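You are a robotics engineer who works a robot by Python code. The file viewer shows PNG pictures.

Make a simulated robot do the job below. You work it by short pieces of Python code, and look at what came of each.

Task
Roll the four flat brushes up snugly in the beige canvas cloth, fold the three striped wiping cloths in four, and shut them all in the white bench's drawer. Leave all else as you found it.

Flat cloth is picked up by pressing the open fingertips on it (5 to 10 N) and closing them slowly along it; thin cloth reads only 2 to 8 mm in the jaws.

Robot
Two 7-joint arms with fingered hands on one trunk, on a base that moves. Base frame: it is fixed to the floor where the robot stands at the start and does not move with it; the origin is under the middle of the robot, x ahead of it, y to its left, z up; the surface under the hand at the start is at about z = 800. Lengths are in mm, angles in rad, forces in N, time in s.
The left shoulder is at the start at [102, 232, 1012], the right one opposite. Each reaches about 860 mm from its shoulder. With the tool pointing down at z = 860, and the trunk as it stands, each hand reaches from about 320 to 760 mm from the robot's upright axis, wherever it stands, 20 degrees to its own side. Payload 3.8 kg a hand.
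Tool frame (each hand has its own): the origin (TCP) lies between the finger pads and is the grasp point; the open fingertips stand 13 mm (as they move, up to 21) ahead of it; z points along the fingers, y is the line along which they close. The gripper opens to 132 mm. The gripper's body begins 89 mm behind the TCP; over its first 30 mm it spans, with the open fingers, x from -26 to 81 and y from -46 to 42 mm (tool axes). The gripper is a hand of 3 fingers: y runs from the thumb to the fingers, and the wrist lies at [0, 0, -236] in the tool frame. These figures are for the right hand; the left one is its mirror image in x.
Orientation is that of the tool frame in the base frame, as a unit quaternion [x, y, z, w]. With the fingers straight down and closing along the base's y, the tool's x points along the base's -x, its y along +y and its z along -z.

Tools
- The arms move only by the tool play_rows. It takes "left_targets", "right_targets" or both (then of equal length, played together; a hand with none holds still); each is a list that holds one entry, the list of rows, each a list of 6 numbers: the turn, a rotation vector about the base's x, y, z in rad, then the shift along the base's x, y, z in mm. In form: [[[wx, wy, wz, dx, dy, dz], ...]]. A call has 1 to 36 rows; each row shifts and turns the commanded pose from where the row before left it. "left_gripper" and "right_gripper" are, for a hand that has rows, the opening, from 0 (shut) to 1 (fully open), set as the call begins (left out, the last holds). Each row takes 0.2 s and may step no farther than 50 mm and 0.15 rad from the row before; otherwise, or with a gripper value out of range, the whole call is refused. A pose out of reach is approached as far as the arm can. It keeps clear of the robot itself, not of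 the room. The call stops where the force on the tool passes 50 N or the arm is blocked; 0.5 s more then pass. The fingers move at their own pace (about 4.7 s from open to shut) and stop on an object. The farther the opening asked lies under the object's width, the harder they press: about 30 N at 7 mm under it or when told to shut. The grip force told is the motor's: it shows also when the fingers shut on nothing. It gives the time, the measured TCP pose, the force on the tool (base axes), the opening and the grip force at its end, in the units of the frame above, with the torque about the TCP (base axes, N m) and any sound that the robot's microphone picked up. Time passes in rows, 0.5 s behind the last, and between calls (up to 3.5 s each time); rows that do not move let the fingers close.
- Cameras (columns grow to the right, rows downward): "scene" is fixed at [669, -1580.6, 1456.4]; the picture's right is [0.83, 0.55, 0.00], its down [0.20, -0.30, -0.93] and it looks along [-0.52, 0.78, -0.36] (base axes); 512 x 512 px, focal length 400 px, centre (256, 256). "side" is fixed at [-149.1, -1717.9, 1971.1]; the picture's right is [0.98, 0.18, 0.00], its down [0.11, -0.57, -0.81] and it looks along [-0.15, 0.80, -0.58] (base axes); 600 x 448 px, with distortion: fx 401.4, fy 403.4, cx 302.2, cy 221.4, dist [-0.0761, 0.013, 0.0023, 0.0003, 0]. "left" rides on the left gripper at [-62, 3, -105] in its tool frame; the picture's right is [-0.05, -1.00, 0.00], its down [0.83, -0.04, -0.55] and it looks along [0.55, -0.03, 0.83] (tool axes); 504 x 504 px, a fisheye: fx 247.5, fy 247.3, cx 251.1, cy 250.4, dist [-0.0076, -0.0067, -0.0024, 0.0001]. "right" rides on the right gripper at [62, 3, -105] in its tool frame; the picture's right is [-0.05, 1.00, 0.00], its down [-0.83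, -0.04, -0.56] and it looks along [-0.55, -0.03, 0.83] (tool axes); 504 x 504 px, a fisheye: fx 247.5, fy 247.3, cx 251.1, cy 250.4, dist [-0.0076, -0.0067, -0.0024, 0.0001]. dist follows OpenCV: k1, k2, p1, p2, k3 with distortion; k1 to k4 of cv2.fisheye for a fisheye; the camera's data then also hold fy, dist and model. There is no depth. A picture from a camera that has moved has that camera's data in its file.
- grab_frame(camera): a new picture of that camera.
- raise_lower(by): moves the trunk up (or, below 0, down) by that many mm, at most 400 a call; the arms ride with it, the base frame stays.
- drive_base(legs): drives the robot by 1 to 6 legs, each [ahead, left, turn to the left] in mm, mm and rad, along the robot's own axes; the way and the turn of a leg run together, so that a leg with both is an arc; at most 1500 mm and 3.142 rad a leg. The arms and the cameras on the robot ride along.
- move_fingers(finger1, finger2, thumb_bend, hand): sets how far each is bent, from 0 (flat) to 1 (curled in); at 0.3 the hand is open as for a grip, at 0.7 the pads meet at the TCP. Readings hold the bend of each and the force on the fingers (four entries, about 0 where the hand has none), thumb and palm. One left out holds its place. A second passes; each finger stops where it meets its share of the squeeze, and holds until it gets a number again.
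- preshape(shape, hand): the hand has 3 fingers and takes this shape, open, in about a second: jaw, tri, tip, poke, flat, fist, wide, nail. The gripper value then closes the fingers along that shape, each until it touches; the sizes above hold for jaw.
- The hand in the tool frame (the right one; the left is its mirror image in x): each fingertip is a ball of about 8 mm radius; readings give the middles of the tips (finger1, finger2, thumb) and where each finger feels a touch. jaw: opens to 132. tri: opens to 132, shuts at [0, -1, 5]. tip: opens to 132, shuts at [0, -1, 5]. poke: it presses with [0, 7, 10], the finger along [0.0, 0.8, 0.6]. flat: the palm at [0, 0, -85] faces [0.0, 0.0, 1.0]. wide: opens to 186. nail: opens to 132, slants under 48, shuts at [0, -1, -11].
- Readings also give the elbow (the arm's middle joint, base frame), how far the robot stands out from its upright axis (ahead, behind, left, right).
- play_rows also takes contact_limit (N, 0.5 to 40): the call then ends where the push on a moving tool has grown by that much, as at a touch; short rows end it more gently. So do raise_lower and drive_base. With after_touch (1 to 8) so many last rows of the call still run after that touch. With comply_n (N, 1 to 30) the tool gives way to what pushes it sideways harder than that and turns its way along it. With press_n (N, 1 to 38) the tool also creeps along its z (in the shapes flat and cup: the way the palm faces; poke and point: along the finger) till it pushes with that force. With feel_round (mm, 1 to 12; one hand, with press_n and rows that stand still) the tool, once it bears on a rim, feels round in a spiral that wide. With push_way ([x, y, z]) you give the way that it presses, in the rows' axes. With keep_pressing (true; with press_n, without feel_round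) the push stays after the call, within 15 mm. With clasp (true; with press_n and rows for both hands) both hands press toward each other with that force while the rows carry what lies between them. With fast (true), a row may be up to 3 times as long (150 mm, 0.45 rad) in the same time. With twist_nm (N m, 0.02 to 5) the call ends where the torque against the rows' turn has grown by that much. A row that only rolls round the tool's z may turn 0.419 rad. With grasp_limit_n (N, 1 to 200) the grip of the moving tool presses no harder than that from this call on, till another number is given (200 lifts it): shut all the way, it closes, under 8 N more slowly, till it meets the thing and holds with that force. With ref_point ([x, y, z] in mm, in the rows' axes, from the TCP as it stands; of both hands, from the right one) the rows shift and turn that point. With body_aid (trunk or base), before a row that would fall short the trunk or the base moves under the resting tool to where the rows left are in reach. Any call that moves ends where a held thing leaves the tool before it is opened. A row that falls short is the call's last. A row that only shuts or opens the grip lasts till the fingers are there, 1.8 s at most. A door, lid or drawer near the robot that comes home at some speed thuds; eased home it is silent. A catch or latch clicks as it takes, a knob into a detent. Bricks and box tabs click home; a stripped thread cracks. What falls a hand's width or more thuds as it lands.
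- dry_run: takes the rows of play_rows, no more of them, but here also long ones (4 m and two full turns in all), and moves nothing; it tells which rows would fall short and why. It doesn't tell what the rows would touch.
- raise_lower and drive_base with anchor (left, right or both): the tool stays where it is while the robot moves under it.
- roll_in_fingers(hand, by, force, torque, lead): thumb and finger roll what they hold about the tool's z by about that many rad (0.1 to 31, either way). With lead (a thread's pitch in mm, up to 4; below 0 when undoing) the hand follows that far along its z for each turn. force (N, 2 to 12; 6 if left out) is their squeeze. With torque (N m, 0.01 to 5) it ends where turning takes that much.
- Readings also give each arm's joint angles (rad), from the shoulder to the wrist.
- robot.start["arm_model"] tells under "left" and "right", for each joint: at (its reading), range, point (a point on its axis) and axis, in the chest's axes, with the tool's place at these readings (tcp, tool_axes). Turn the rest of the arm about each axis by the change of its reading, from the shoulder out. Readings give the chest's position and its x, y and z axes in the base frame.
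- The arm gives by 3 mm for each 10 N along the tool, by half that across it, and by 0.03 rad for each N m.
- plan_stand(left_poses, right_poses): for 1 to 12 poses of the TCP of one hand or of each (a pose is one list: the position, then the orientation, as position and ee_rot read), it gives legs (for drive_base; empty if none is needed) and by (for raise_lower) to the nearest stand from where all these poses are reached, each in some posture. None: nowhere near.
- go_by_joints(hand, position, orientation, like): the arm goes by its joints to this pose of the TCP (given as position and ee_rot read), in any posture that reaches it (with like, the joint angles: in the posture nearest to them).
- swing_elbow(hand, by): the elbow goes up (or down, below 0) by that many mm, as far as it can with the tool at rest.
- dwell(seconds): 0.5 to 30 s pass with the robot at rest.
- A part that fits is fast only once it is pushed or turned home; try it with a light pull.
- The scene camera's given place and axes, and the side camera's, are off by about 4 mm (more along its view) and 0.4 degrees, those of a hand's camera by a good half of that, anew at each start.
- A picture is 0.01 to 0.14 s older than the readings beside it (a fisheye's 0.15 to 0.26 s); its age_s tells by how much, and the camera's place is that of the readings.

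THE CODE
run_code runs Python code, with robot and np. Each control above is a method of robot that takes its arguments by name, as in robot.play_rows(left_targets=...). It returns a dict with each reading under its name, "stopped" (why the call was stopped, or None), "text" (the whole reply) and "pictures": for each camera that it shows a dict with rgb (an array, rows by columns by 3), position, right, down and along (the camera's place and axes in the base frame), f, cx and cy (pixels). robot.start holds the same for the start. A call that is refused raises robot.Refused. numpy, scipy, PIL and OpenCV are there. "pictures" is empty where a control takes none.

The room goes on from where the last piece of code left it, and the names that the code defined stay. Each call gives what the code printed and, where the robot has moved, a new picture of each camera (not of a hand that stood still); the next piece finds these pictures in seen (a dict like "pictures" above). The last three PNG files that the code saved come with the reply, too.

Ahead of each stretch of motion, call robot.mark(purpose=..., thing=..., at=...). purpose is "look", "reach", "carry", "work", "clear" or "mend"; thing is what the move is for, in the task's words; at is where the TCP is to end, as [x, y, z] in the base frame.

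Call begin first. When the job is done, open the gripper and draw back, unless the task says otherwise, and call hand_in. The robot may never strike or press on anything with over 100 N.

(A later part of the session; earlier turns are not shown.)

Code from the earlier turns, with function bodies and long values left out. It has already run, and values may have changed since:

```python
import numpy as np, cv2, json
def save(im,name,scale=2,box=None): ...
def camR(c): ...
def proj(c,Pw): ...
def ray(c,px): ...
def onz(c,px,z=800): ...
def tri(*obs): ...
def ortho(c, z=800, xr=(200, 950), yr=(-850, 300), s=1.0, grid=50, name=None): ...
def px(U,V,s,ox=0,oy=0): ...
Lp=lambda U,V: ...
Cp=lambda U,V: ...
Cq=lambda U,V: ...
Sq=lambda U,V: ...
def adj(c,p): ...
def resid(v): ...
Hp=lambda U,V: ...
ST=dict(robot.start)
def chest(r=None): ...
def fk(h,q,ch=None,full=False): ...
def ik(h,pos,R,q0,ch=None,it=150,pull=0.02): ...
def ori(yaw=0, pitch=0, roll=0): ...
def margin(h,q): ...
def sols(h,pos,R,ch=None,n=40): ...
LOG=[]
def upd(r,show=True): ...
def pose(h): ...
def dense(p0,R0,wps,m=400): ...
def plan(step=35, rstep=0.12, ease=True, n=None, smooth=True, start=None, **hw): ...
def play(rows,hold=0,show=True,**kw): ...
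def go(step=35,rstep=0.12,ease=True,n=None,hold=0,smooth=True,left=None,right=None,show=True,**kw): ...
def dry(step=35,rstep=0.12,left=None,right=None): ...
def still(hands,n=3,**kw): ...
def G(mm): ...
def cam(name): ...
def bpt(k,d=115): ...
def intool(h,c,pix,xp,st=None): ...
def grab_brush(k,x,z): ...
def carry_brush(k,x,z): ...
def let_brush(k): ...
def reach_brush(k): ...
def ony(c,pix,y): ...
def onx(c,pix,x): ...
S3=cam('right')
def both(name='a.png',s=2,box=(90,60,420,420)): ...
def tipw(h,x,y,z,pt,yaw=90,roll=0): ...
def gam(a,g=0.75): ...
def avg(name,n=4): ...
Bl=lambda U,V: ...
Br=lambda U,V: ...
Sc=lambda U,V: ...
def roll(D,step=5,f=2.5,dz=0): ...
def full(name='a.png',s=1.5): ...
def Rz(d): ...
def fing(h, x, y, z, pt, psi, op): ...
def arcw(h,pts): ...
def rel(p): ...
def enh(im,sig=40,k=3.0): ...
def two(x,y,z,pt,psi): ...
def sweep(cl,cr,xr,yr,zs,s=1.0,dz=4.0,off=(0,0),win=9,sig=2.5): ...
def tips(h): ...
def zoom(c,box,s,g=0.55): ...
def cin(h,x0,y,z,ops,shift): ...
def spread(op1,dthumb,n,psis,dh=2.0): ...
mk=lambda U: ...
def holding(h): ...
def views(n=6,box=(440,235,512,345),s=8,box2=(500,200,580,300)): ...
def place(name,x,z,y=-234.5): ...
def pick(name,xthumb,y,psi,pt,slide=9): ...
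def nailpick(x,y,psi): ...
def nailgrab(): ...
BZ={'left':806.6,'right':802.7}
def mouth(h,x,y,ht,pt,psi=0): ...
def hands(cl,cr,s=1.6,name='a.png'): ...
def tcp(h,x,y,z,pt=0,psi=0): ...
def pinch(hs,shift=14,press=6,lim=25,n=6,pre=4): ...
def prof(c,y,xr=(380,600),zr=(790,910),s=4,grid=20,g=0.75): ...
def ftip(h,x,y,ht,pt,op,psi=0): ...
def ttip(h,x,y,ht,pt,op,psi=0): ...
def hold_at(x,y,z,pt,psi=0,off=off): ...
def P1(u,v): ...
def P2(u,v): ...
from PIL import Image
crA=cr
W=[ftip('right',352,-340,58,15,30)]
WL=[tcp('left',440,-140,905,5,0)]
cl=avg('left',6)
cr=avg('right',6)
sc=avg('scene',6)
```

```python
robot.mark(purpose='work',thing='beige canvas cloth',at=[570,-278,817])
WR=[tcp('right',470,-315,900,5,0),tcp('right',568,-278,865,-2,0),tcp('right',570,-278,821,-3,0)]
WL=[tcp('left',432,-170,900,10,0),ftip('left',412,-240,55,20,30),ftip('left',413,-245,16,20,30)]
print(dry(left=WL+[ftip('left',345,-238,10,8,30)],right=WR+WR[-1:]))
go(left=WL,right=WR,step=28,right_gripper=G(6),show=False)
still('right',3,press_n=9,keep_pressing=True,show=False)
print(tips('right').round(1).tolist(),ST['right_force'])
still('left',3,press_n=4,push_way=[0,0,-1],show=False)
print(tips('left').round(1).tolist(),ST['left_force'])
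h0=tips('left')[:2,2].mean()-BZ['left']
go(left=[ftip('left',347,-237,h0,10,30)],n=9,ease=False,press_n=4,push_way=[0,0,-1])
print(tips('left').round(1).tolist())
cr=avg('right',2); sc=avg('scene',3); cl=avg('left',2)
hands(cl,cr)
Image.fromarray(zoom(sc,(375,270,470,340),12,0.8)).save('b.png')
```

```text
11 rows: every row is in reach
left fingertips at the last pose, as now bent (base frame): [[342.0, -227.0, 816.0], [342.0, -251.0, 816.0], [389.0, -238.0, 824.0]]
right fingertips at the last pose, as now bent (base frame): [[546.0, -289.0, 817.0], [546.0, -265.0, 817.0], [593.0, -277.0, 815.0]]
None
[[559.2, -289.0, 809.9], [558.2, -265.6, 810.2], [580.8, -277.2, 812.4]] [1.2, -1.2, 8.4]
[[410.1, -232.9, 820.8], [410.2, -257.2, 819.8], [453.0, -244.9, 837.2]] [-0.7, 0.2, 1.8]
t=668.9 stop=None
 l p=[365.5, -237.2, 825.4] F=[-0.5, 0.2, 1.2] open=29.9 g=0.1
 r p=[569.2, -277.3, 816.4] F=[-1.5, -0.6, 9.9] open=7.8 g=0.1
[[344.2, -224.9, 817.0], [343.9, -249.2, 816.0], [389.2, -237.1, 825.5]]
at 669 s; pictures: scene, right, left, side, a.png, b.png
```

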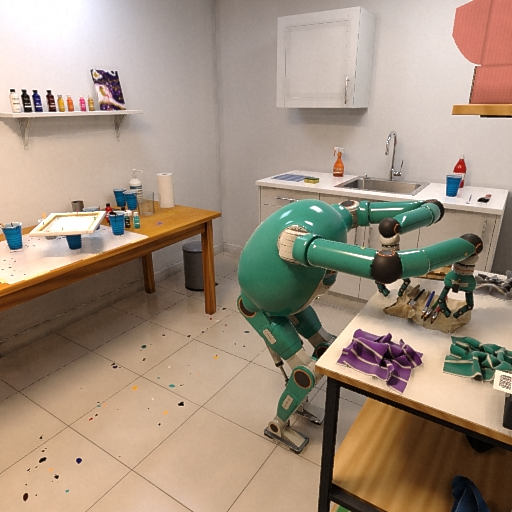

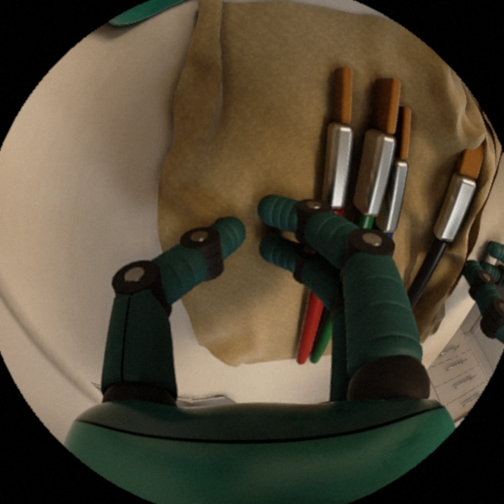

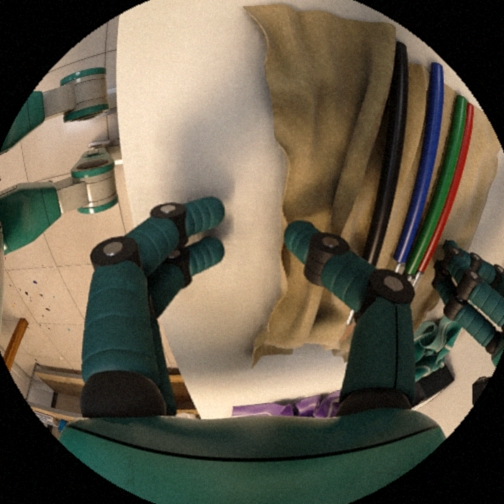

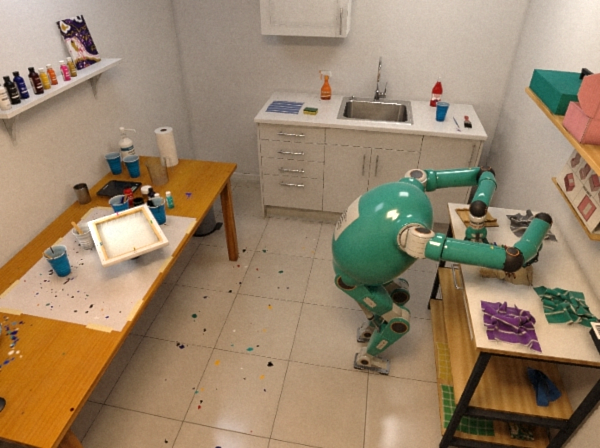

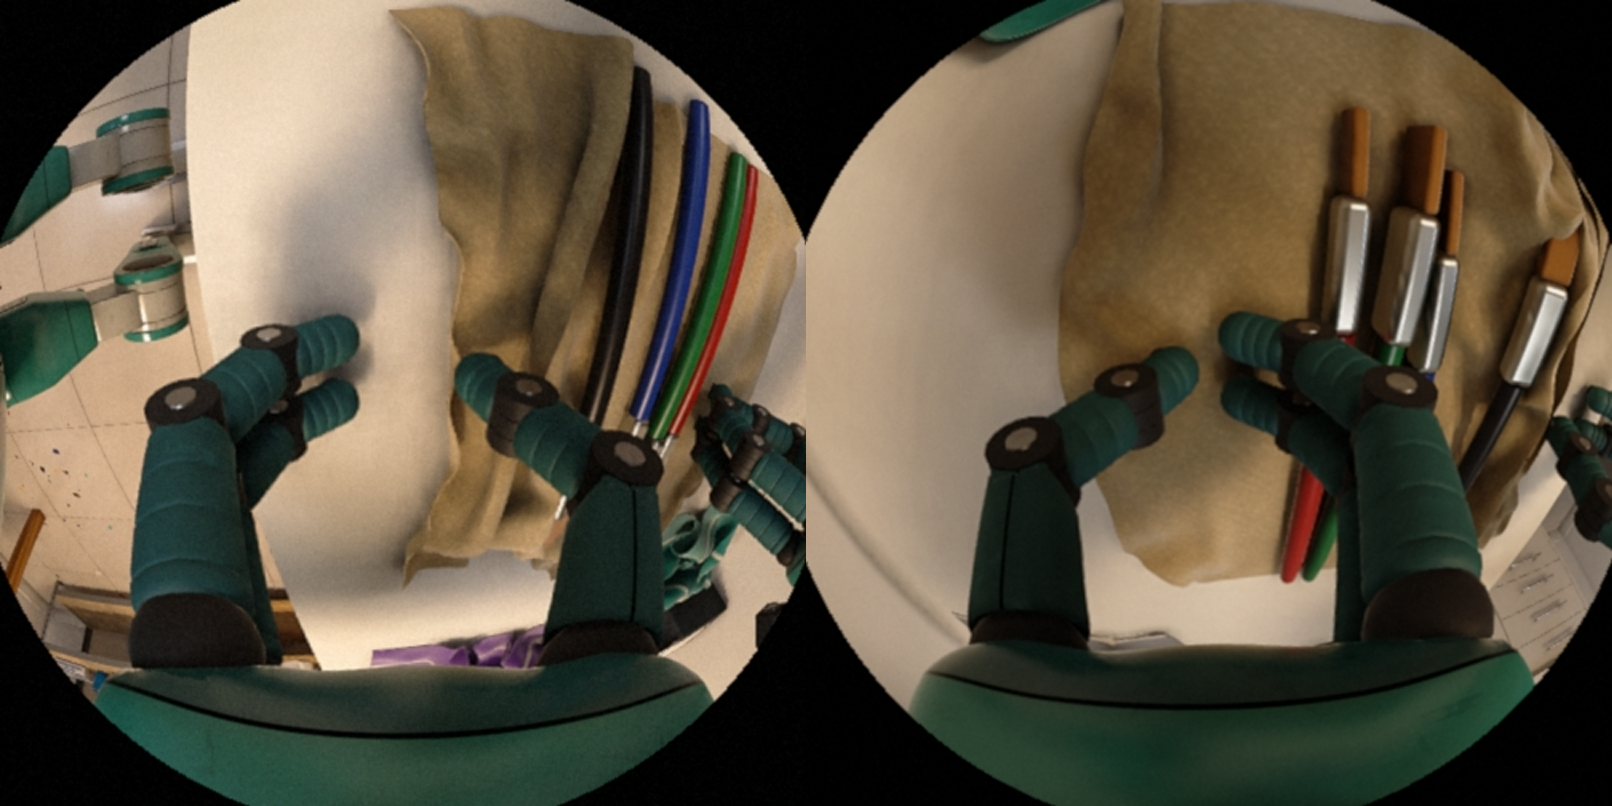

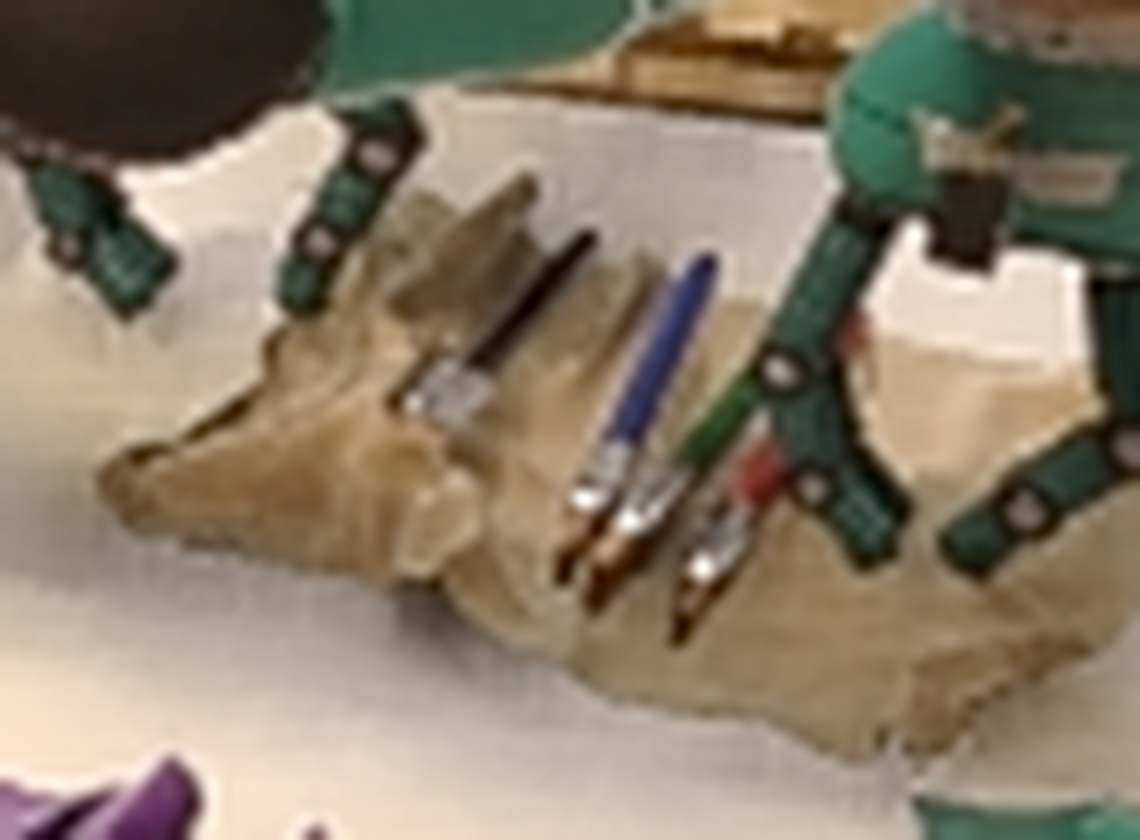

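```python
cl=avg('left',8); cr=avg('right',8); sc=avg('scene',8); sd=avg('side',8)
print(cl['position'],cr['position'])
o2=ortho(cl,z=812,xr=(330,500),yr=(-420,-70),s=4.5,grid=20,name='a.png')
Image.fromarray(zoom(cl,(230,0,430,380),2.7,0.9)).save('b.png')
Image.fromarray(zoom(sc,(378,283,428,328),22,0.9)).save('c.png')
for px in [(378+130/22,283+640/22)]: pass
```

```text
[ 343.8 -174.1  928.2] [ 569.9 -339.3  920.6]
at 669 s; pictures: a.png, b.png, c.png
```

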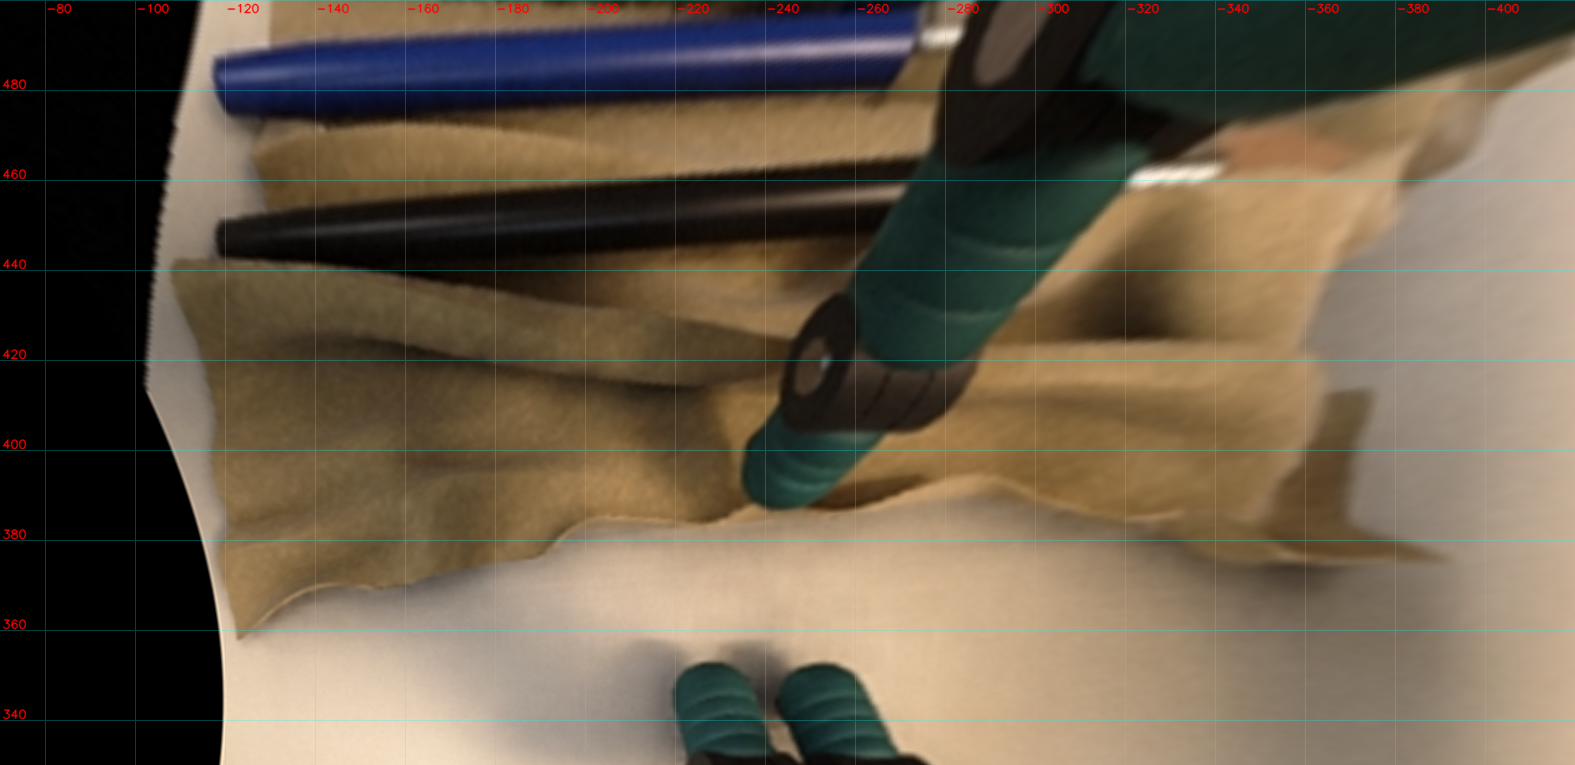

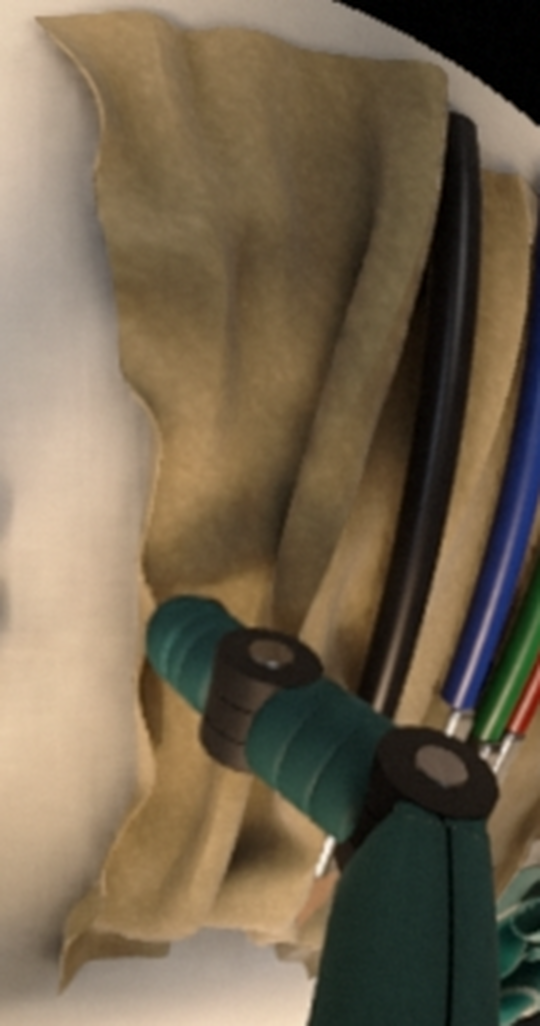

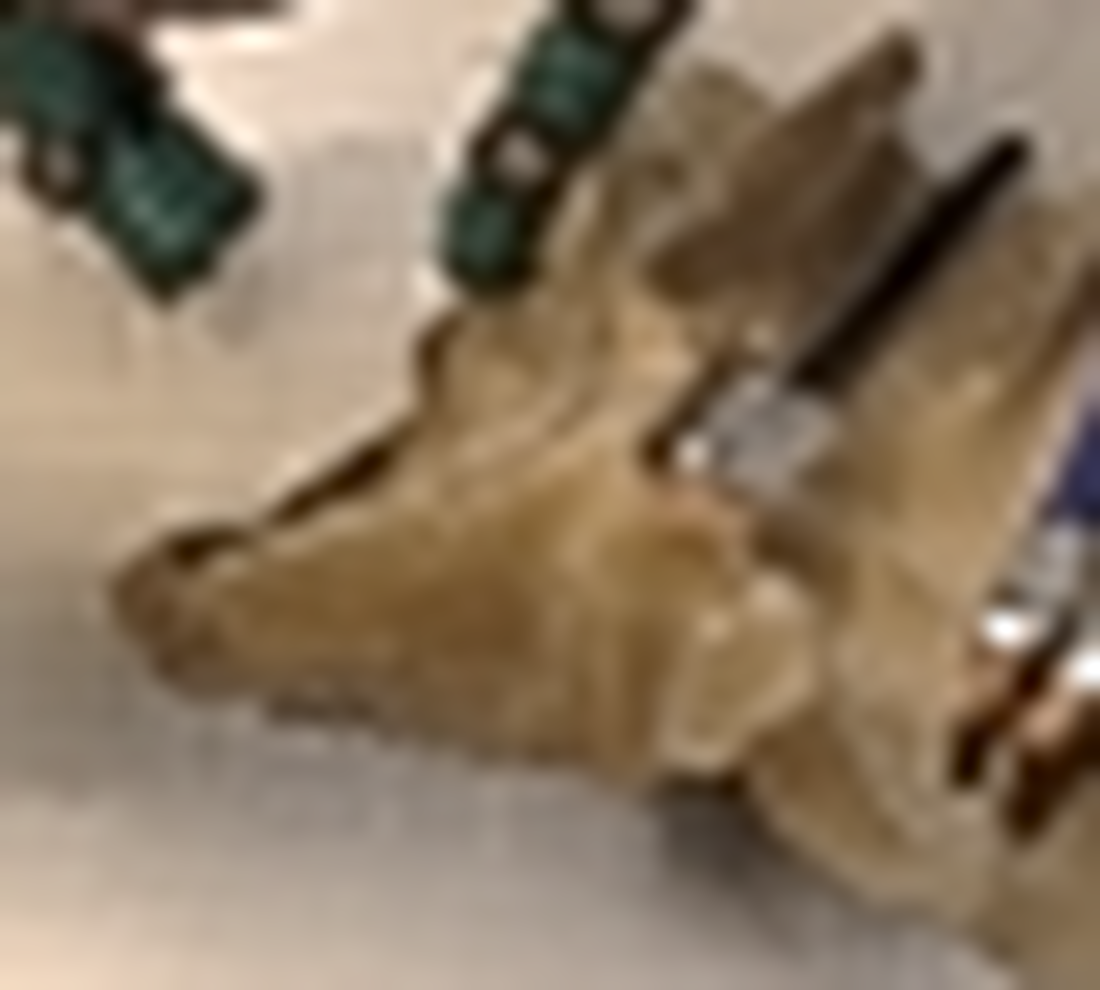

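```python
pics=[(k,v) for k,v in list(globals().items()) if isinstance(v,dict) and 'rgb' in v]
print([k for k,v in pics])
P=robot.start['pictures']; print(P.keys())
th=[]
for k,v in pics+[('s_'+k,v) for k,v in P.items()]:
    a=cv2.resize(np.asarray(v['rgb']).astype(np.uint8),(250,250)).copy(); cv2.putText(a,k,(3,18),0,0.6,(255,255,0),2); th.append(a)
while len(th)%8: th.append(np.zeros_like(th[0]))
Image.fromarray(np.vstack([np.hstack(th[i:i+8]) for i in range(0,len(th),8)])).save('a.png')
```

```text
['v', 'c', 'S2', 'sd', 'sc', 'S3', 'cl', 'cr', 'cr0', 'cl_a', 'cr_a', 'cl0', 'crA', 'clA']
dict_keys(['scene', 'right', 'left', 'side'])
at 669 s; pictures: a.png
```

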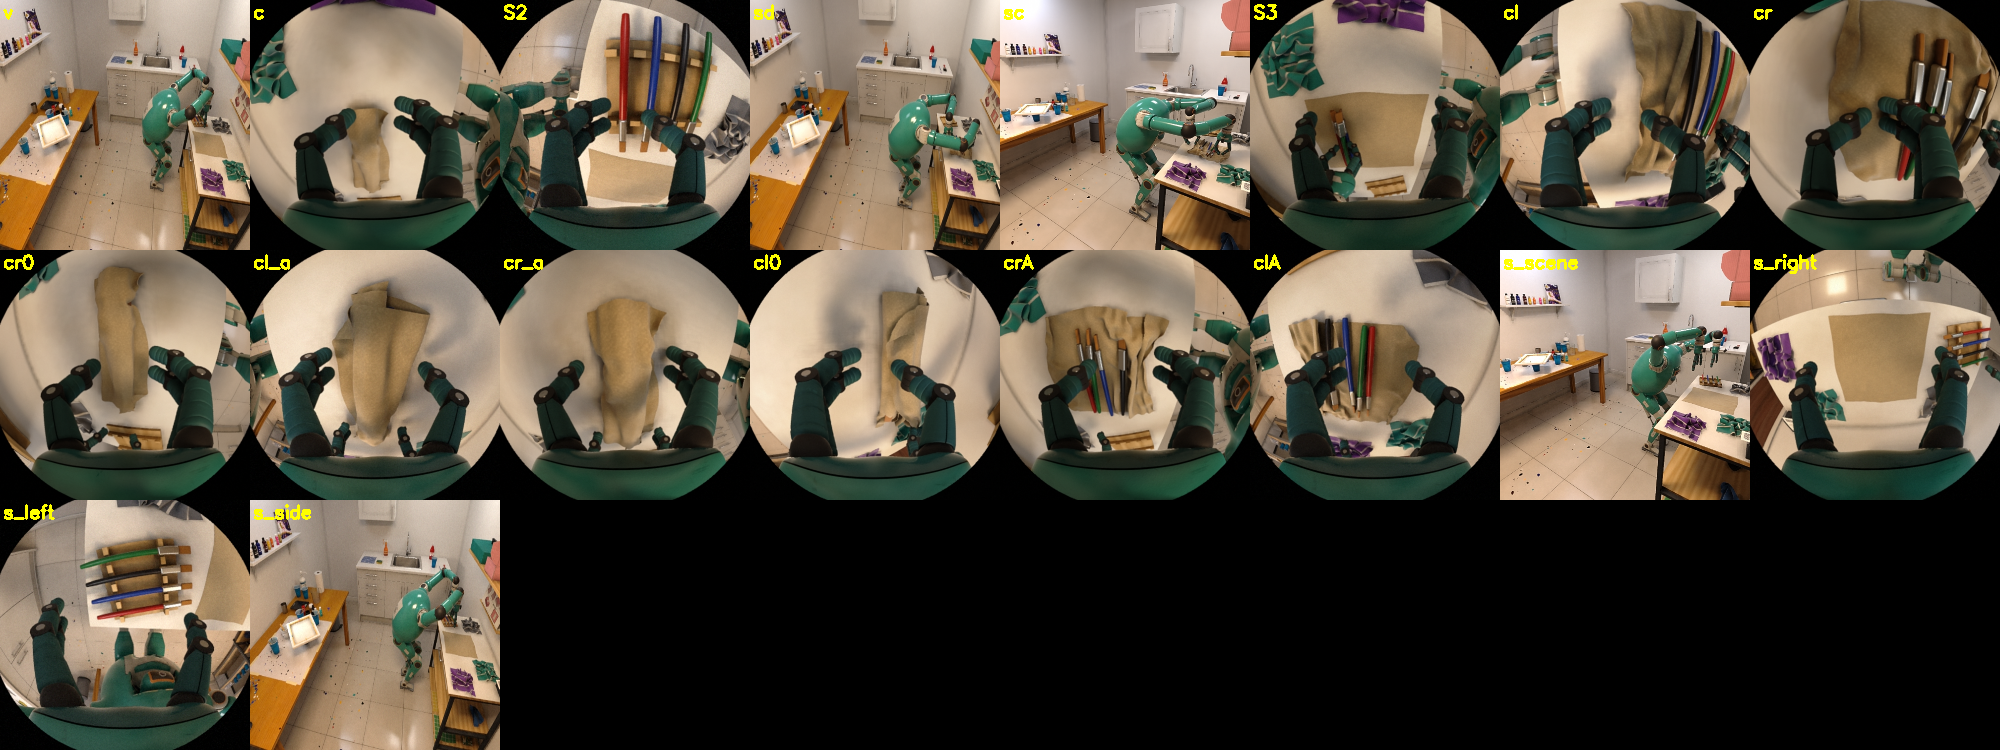

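```python
o=ortho(P['right'],z=805,xr=(290,850),yr=(-760,200),s=1.9,grid=50,name='a.png')
o=ortho(S3,z=805,xr=(290,750),yr=(-480,0),s=2.2,grid=20,name='b.png')
```

```text
at 669 s; pictures: a.png, b.png
```

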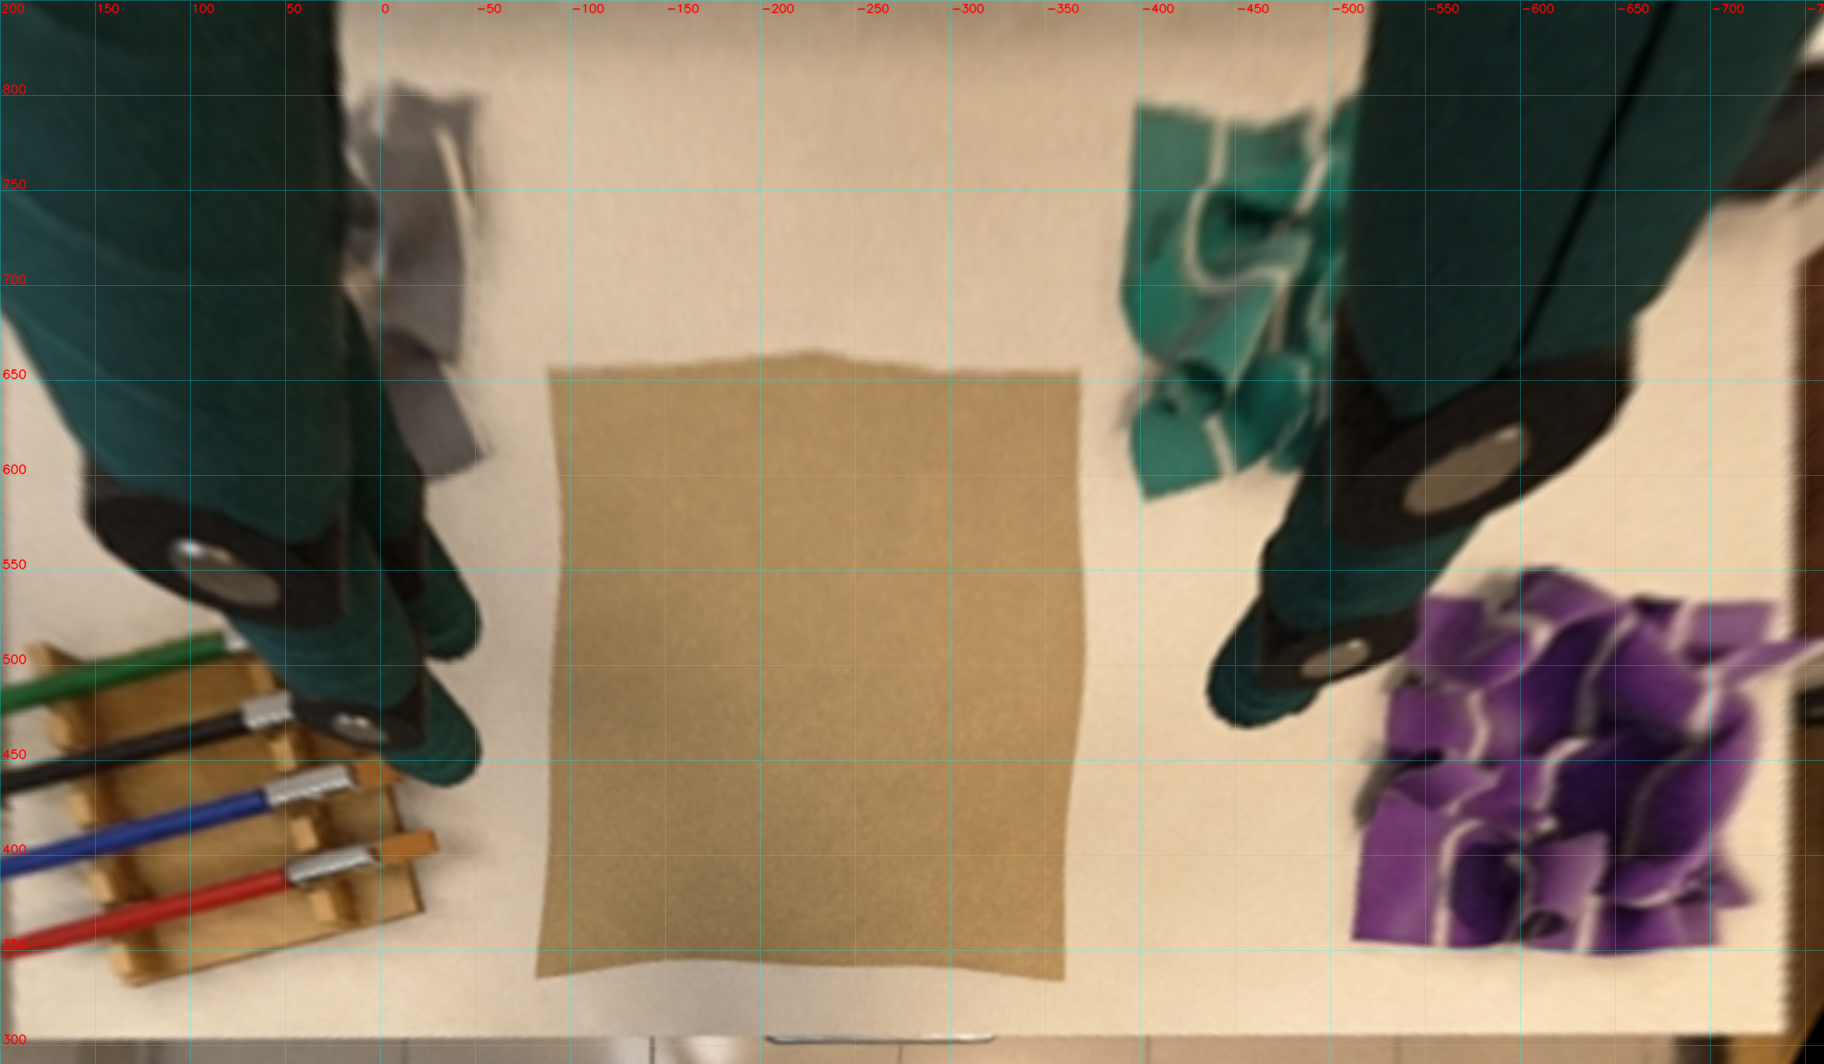

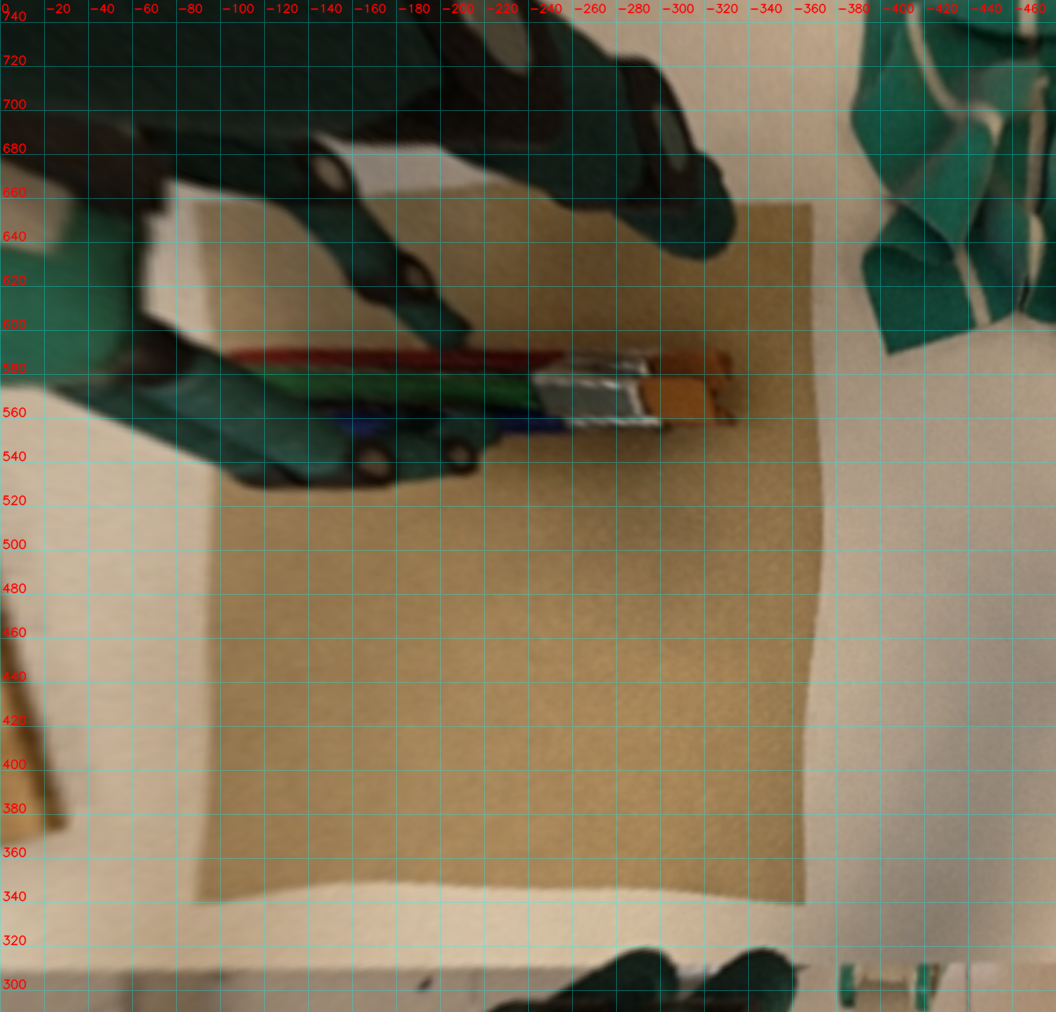

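```python
robot.mark(purpose='reach',thing='beige canvas cloth',at=[395,-154,821])
psi=-45
go(left=[tcp('left',372,-215,856,6,-12),tcp('left',394,-156,850,1,-42),tcp('left',395,-154,825,1,psi)],step=25,left_gripper=G(26),show=False)
pinch(['left'],shift=10,press=6,lim=22,n=5,pre=3)
p,R=pose('left')
robot.mark(purpose='work',thing='beige canvas cloth',at=[325,-135,835])
go(left=[(p+[-10,4,12],R)],step=10,show=False)
print(holding('left'),ST['right_force'])
go(left=[tcp('left',330,-135,834,3,-35)],step=6,ease=False,contact_limit=4)
print(holding('left'))
cr=avg('right',2); sc=avg('scene',3); cl=avg('left',2)
hands(cl,cr)
Image.fromarray(zoom(sc,(375,265,470,340),12,0.8)).save('b.png')
```

```text
left pressed [[389.2, -130.7, 815.8], [371.8, -148.3, 816.7], [411.1, -170.9, 818.1]] [0.0, 0.0, 0.0, 0.0, 0.0, 0.0] [-0.3, -0.1, 1.2]
t=674.2 stop=None
 l p=[387.5, -147.2, 819.1] F=[0.0, -0.1, 2.2] open=0.0 g=22.1
 r p=[569.4, -277.2, 816.4] F=[-0.8, -1.3, 8.8] open=7.5 g=0.0
holding [0.0]
2.2 [-1.0, -1.3, 8.9]
t=678.5 stop=None
 l p=[330.3, -135.1, 833.4] F=[-0.1, -0.1, 0.9] open=0.0 g=2.9
 r p=[569.5, -277.2, 816.6] F=[-1.4, -1.5, 9.5] open=7.0 g=0.1
4.6
at 679 s; pictures: scene, left, side, a.png, b.png
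```

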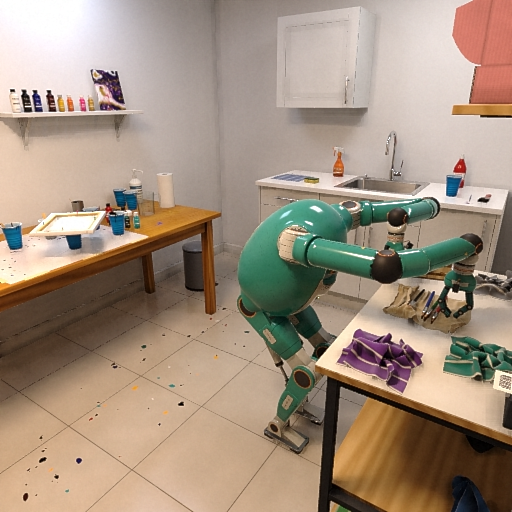

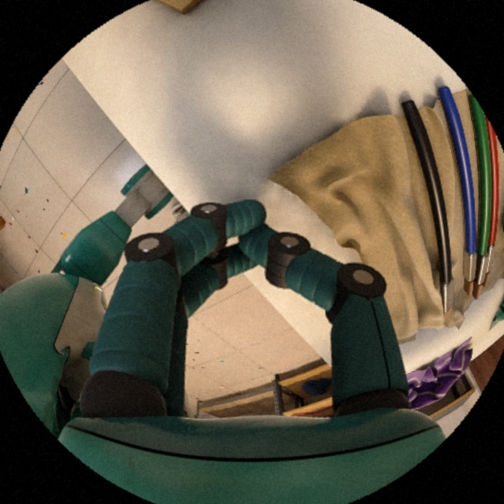

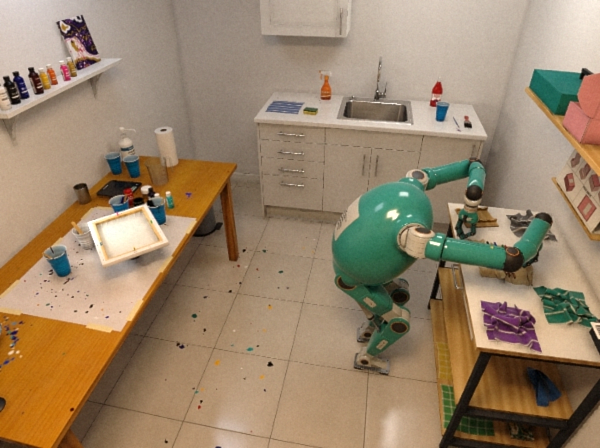

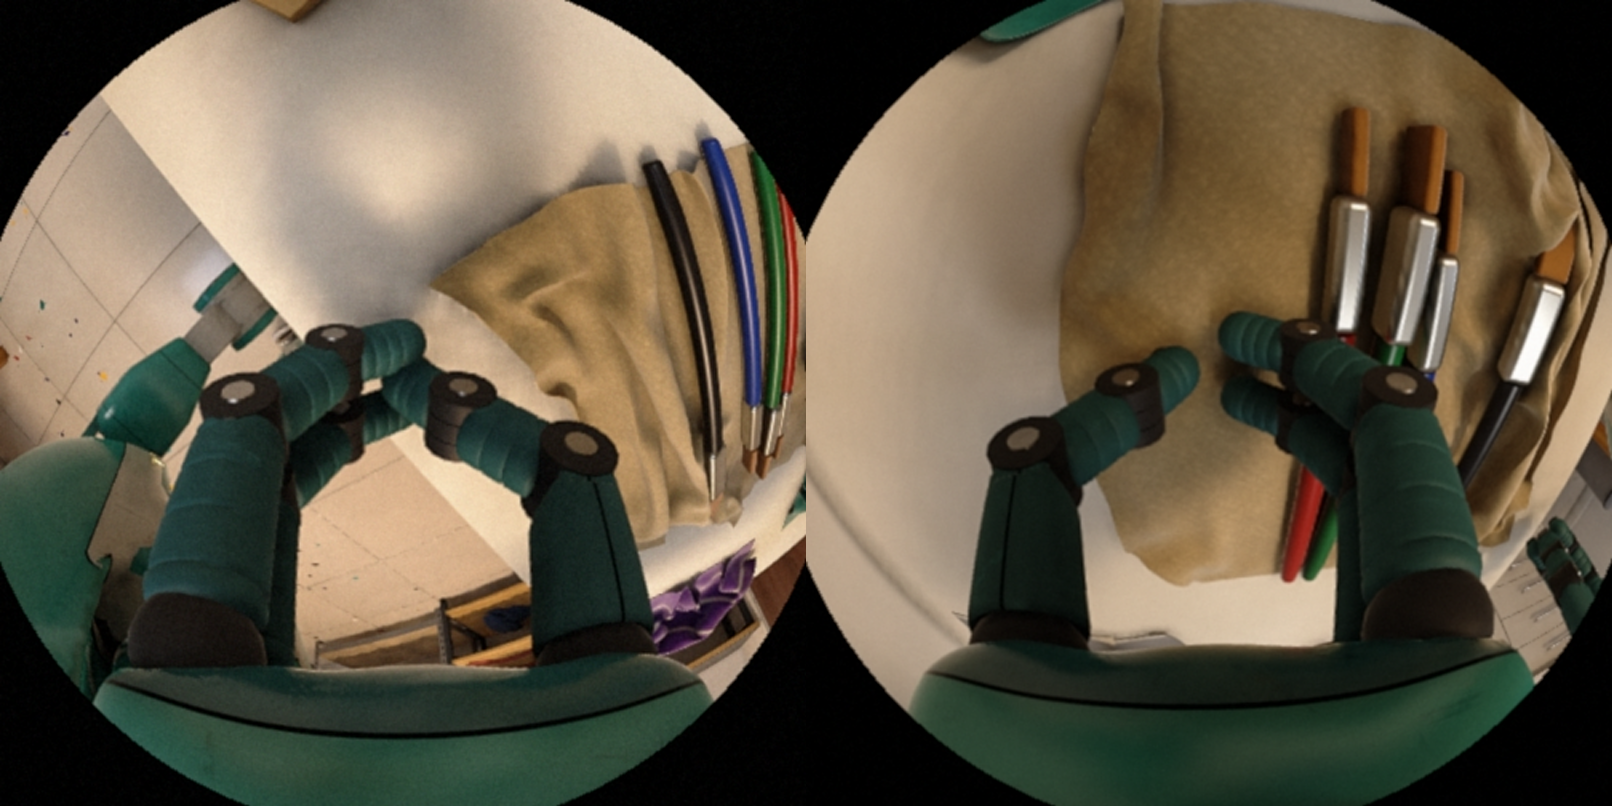

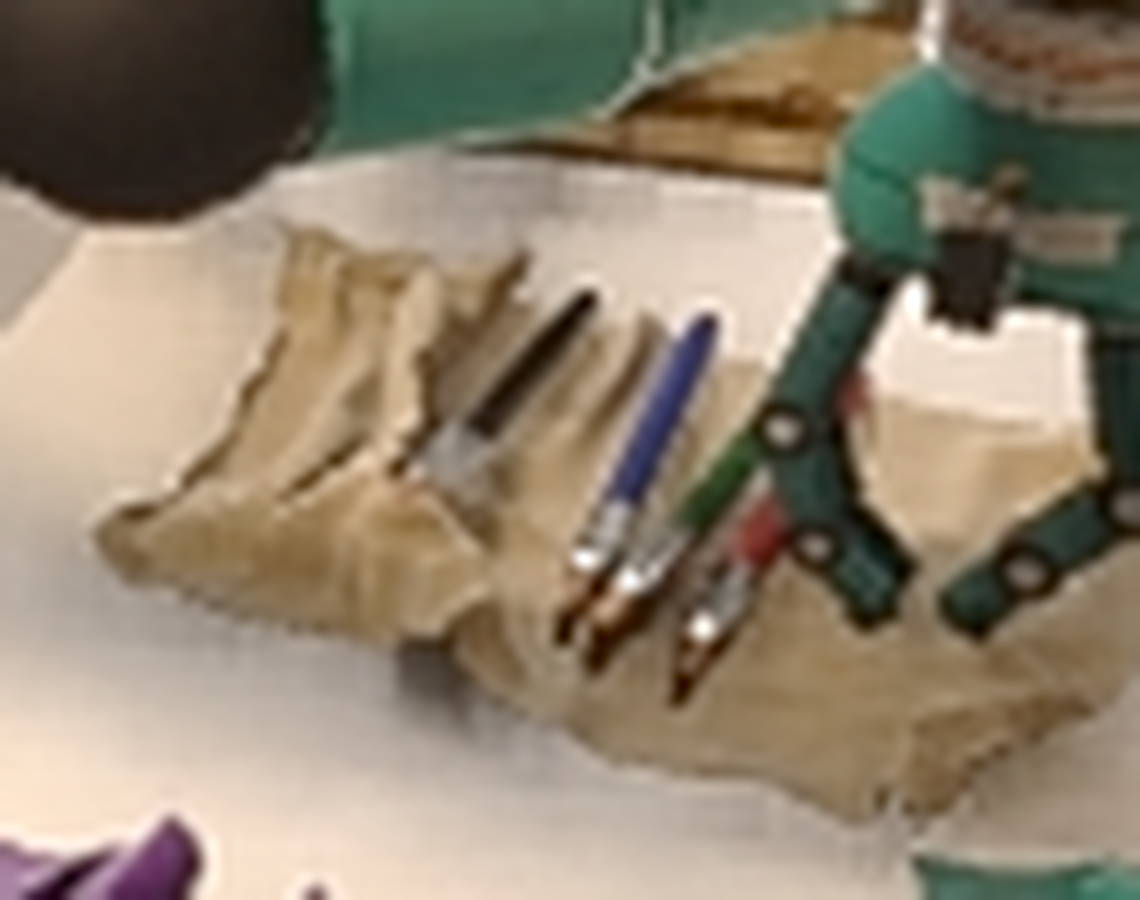

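```python
cl=avg('left',6)
o2=ortho(cl,z=811,xr=(330,500),yr=(-400,-70),s=4.5,grid=20,name='a.png')
print(cl['position'],ST.get('right_still pressing with'))
for l in LOG[-8:]: print(l.get('clock'),l.get('left_position'),l.get('left_force'),l.get('left_mean force'),[x for x in l['text'].split('\n') if 'press' in x][:2])
```

```text
[359.2 -78.8 938.1] 9
665.7 [429.5, -245.8, 834.9] [0.0, 0.4, 0.8] [-0.23, 0.3, 0.93] ['right_still pressing with: 9']
666.6 [429.7, -245.1, 832.9] [-0.7, 0.2, 1.8] [-0.34, 0.38, 1.29] ['right_still pressing with: 9']
668.9 [365.5, -237.2, 825.4] [-0.5, 0.2, 1.2] None ['right_still pressing with: 9']
671.2 [395.2, -154.1, 824.7] [-0.3, -0.2, 1.1] None ['right_still pressing with: 9']
672.3 [395.0, -154.4, 821.8] [-0.3, -0.1, 1.2] [-0.26, 0.2, 1.09] ['right_still pressing with: 9']
674.2 [387.5, -147.2, 819.1] [0.0, -0.1, 2.2] [-0.32, -0.34, 6.06] ['right_still pressing with: 9']
675.7 [377.8, -143.1, 830.3] [-0.6, 0.3, 0.8] None ['right_still pressing with: 9']
678.5 [330.3, -135.1, 833.4] [-0.1, -0.1, 0.9] None ['right_still pressing with: 9']
at 679 s; pictures: a.png
```

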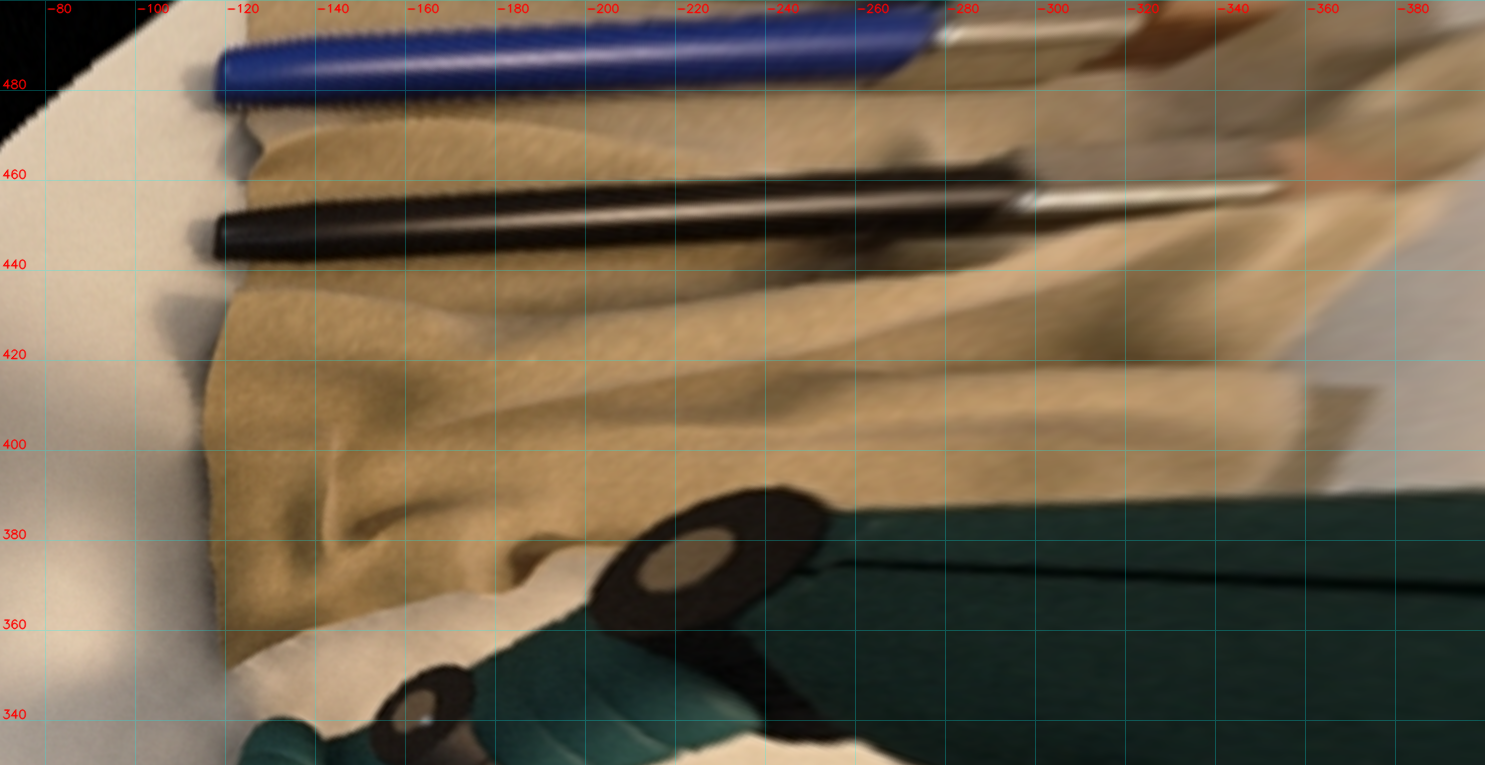

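```python
cr=avg('right',8)
o1=ortho(cr,z=807,xr=(380,540),yr=(-400,-180),s=5,grid=20,name='a.png')
Image.fromarray(zoom(cr,(400,60,504,320),4,0.7)).save('b.png')
print(cr['position'])
```

```text
[ 570.1 -339.1  920.9]
at 679 s; pictures: a.png, b.png
```

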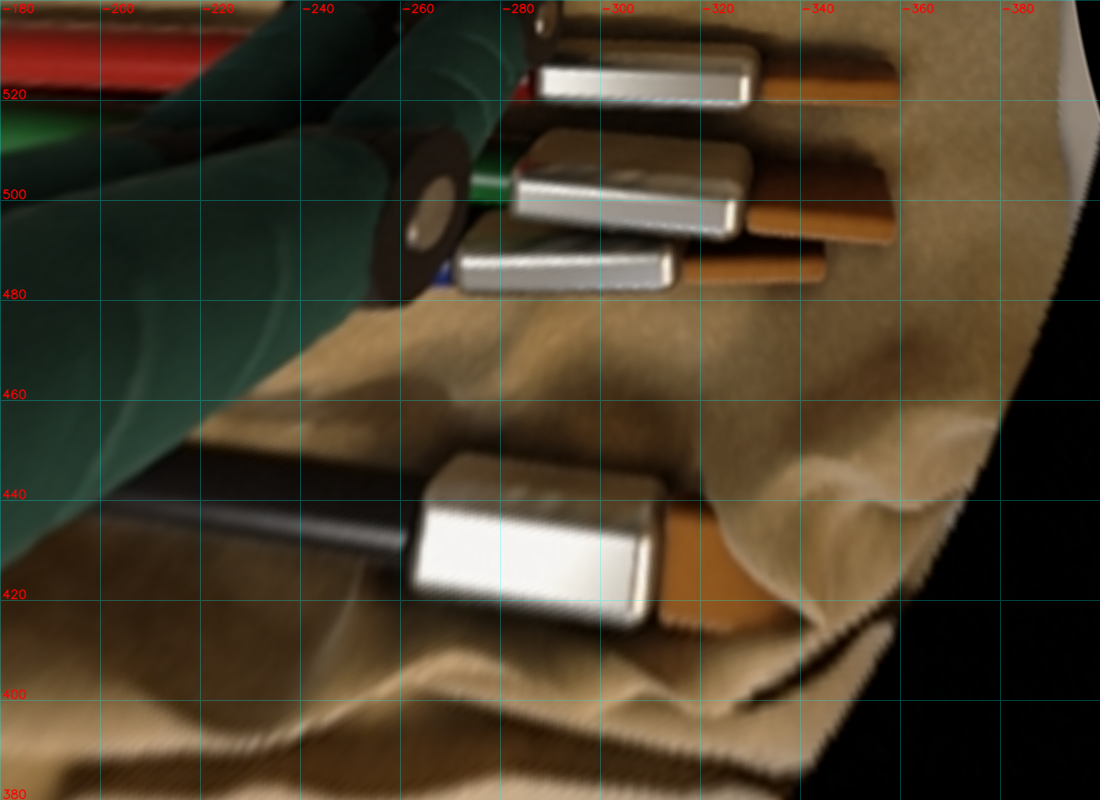

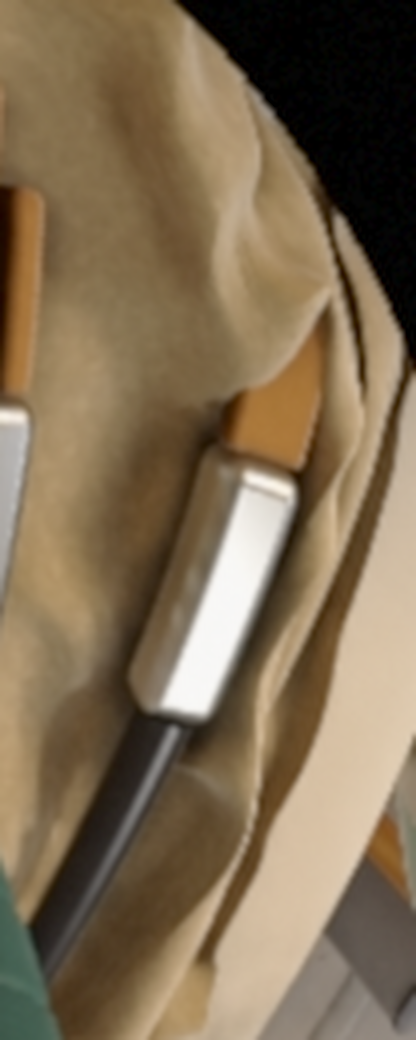

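```python
robot.mark(purpose='mend',thing='flat brush (black)',at=[447,-243,826])
go(left=[tcp('left',375,-170,868,3,-22),tcp('left',445,-240,862,0,0),tcp('left',447,-243,846,0,0)],step=25,left_gripper=G(22),hold=1)
cl=avg('left',4)
o2=ortho(cl,z=823,xr=(390,520),yr=(-330,-130),s=6,grid=10,name='a.png')
print(tips('left').round(1).tolist(),cl['position'])
```

```text
t=680.8 stop=None
 l p=[446.8, -243.4, 845.9] F=[-0.5, 0.4, 1.1] open=22.4 g=0.0
 r p=[569.7, -277.2, 816.5] F=[-1.5, -1.4, 8.6] open=7.1 g=0.1
[[428.0, -231.6, 841.0], [428.3, -255.8, 839.5], [467.9, -243.8, 842.0]] [ 442.6 -180.7  951.3]
at 681 s; pictures: scene, left, side, a.png
```

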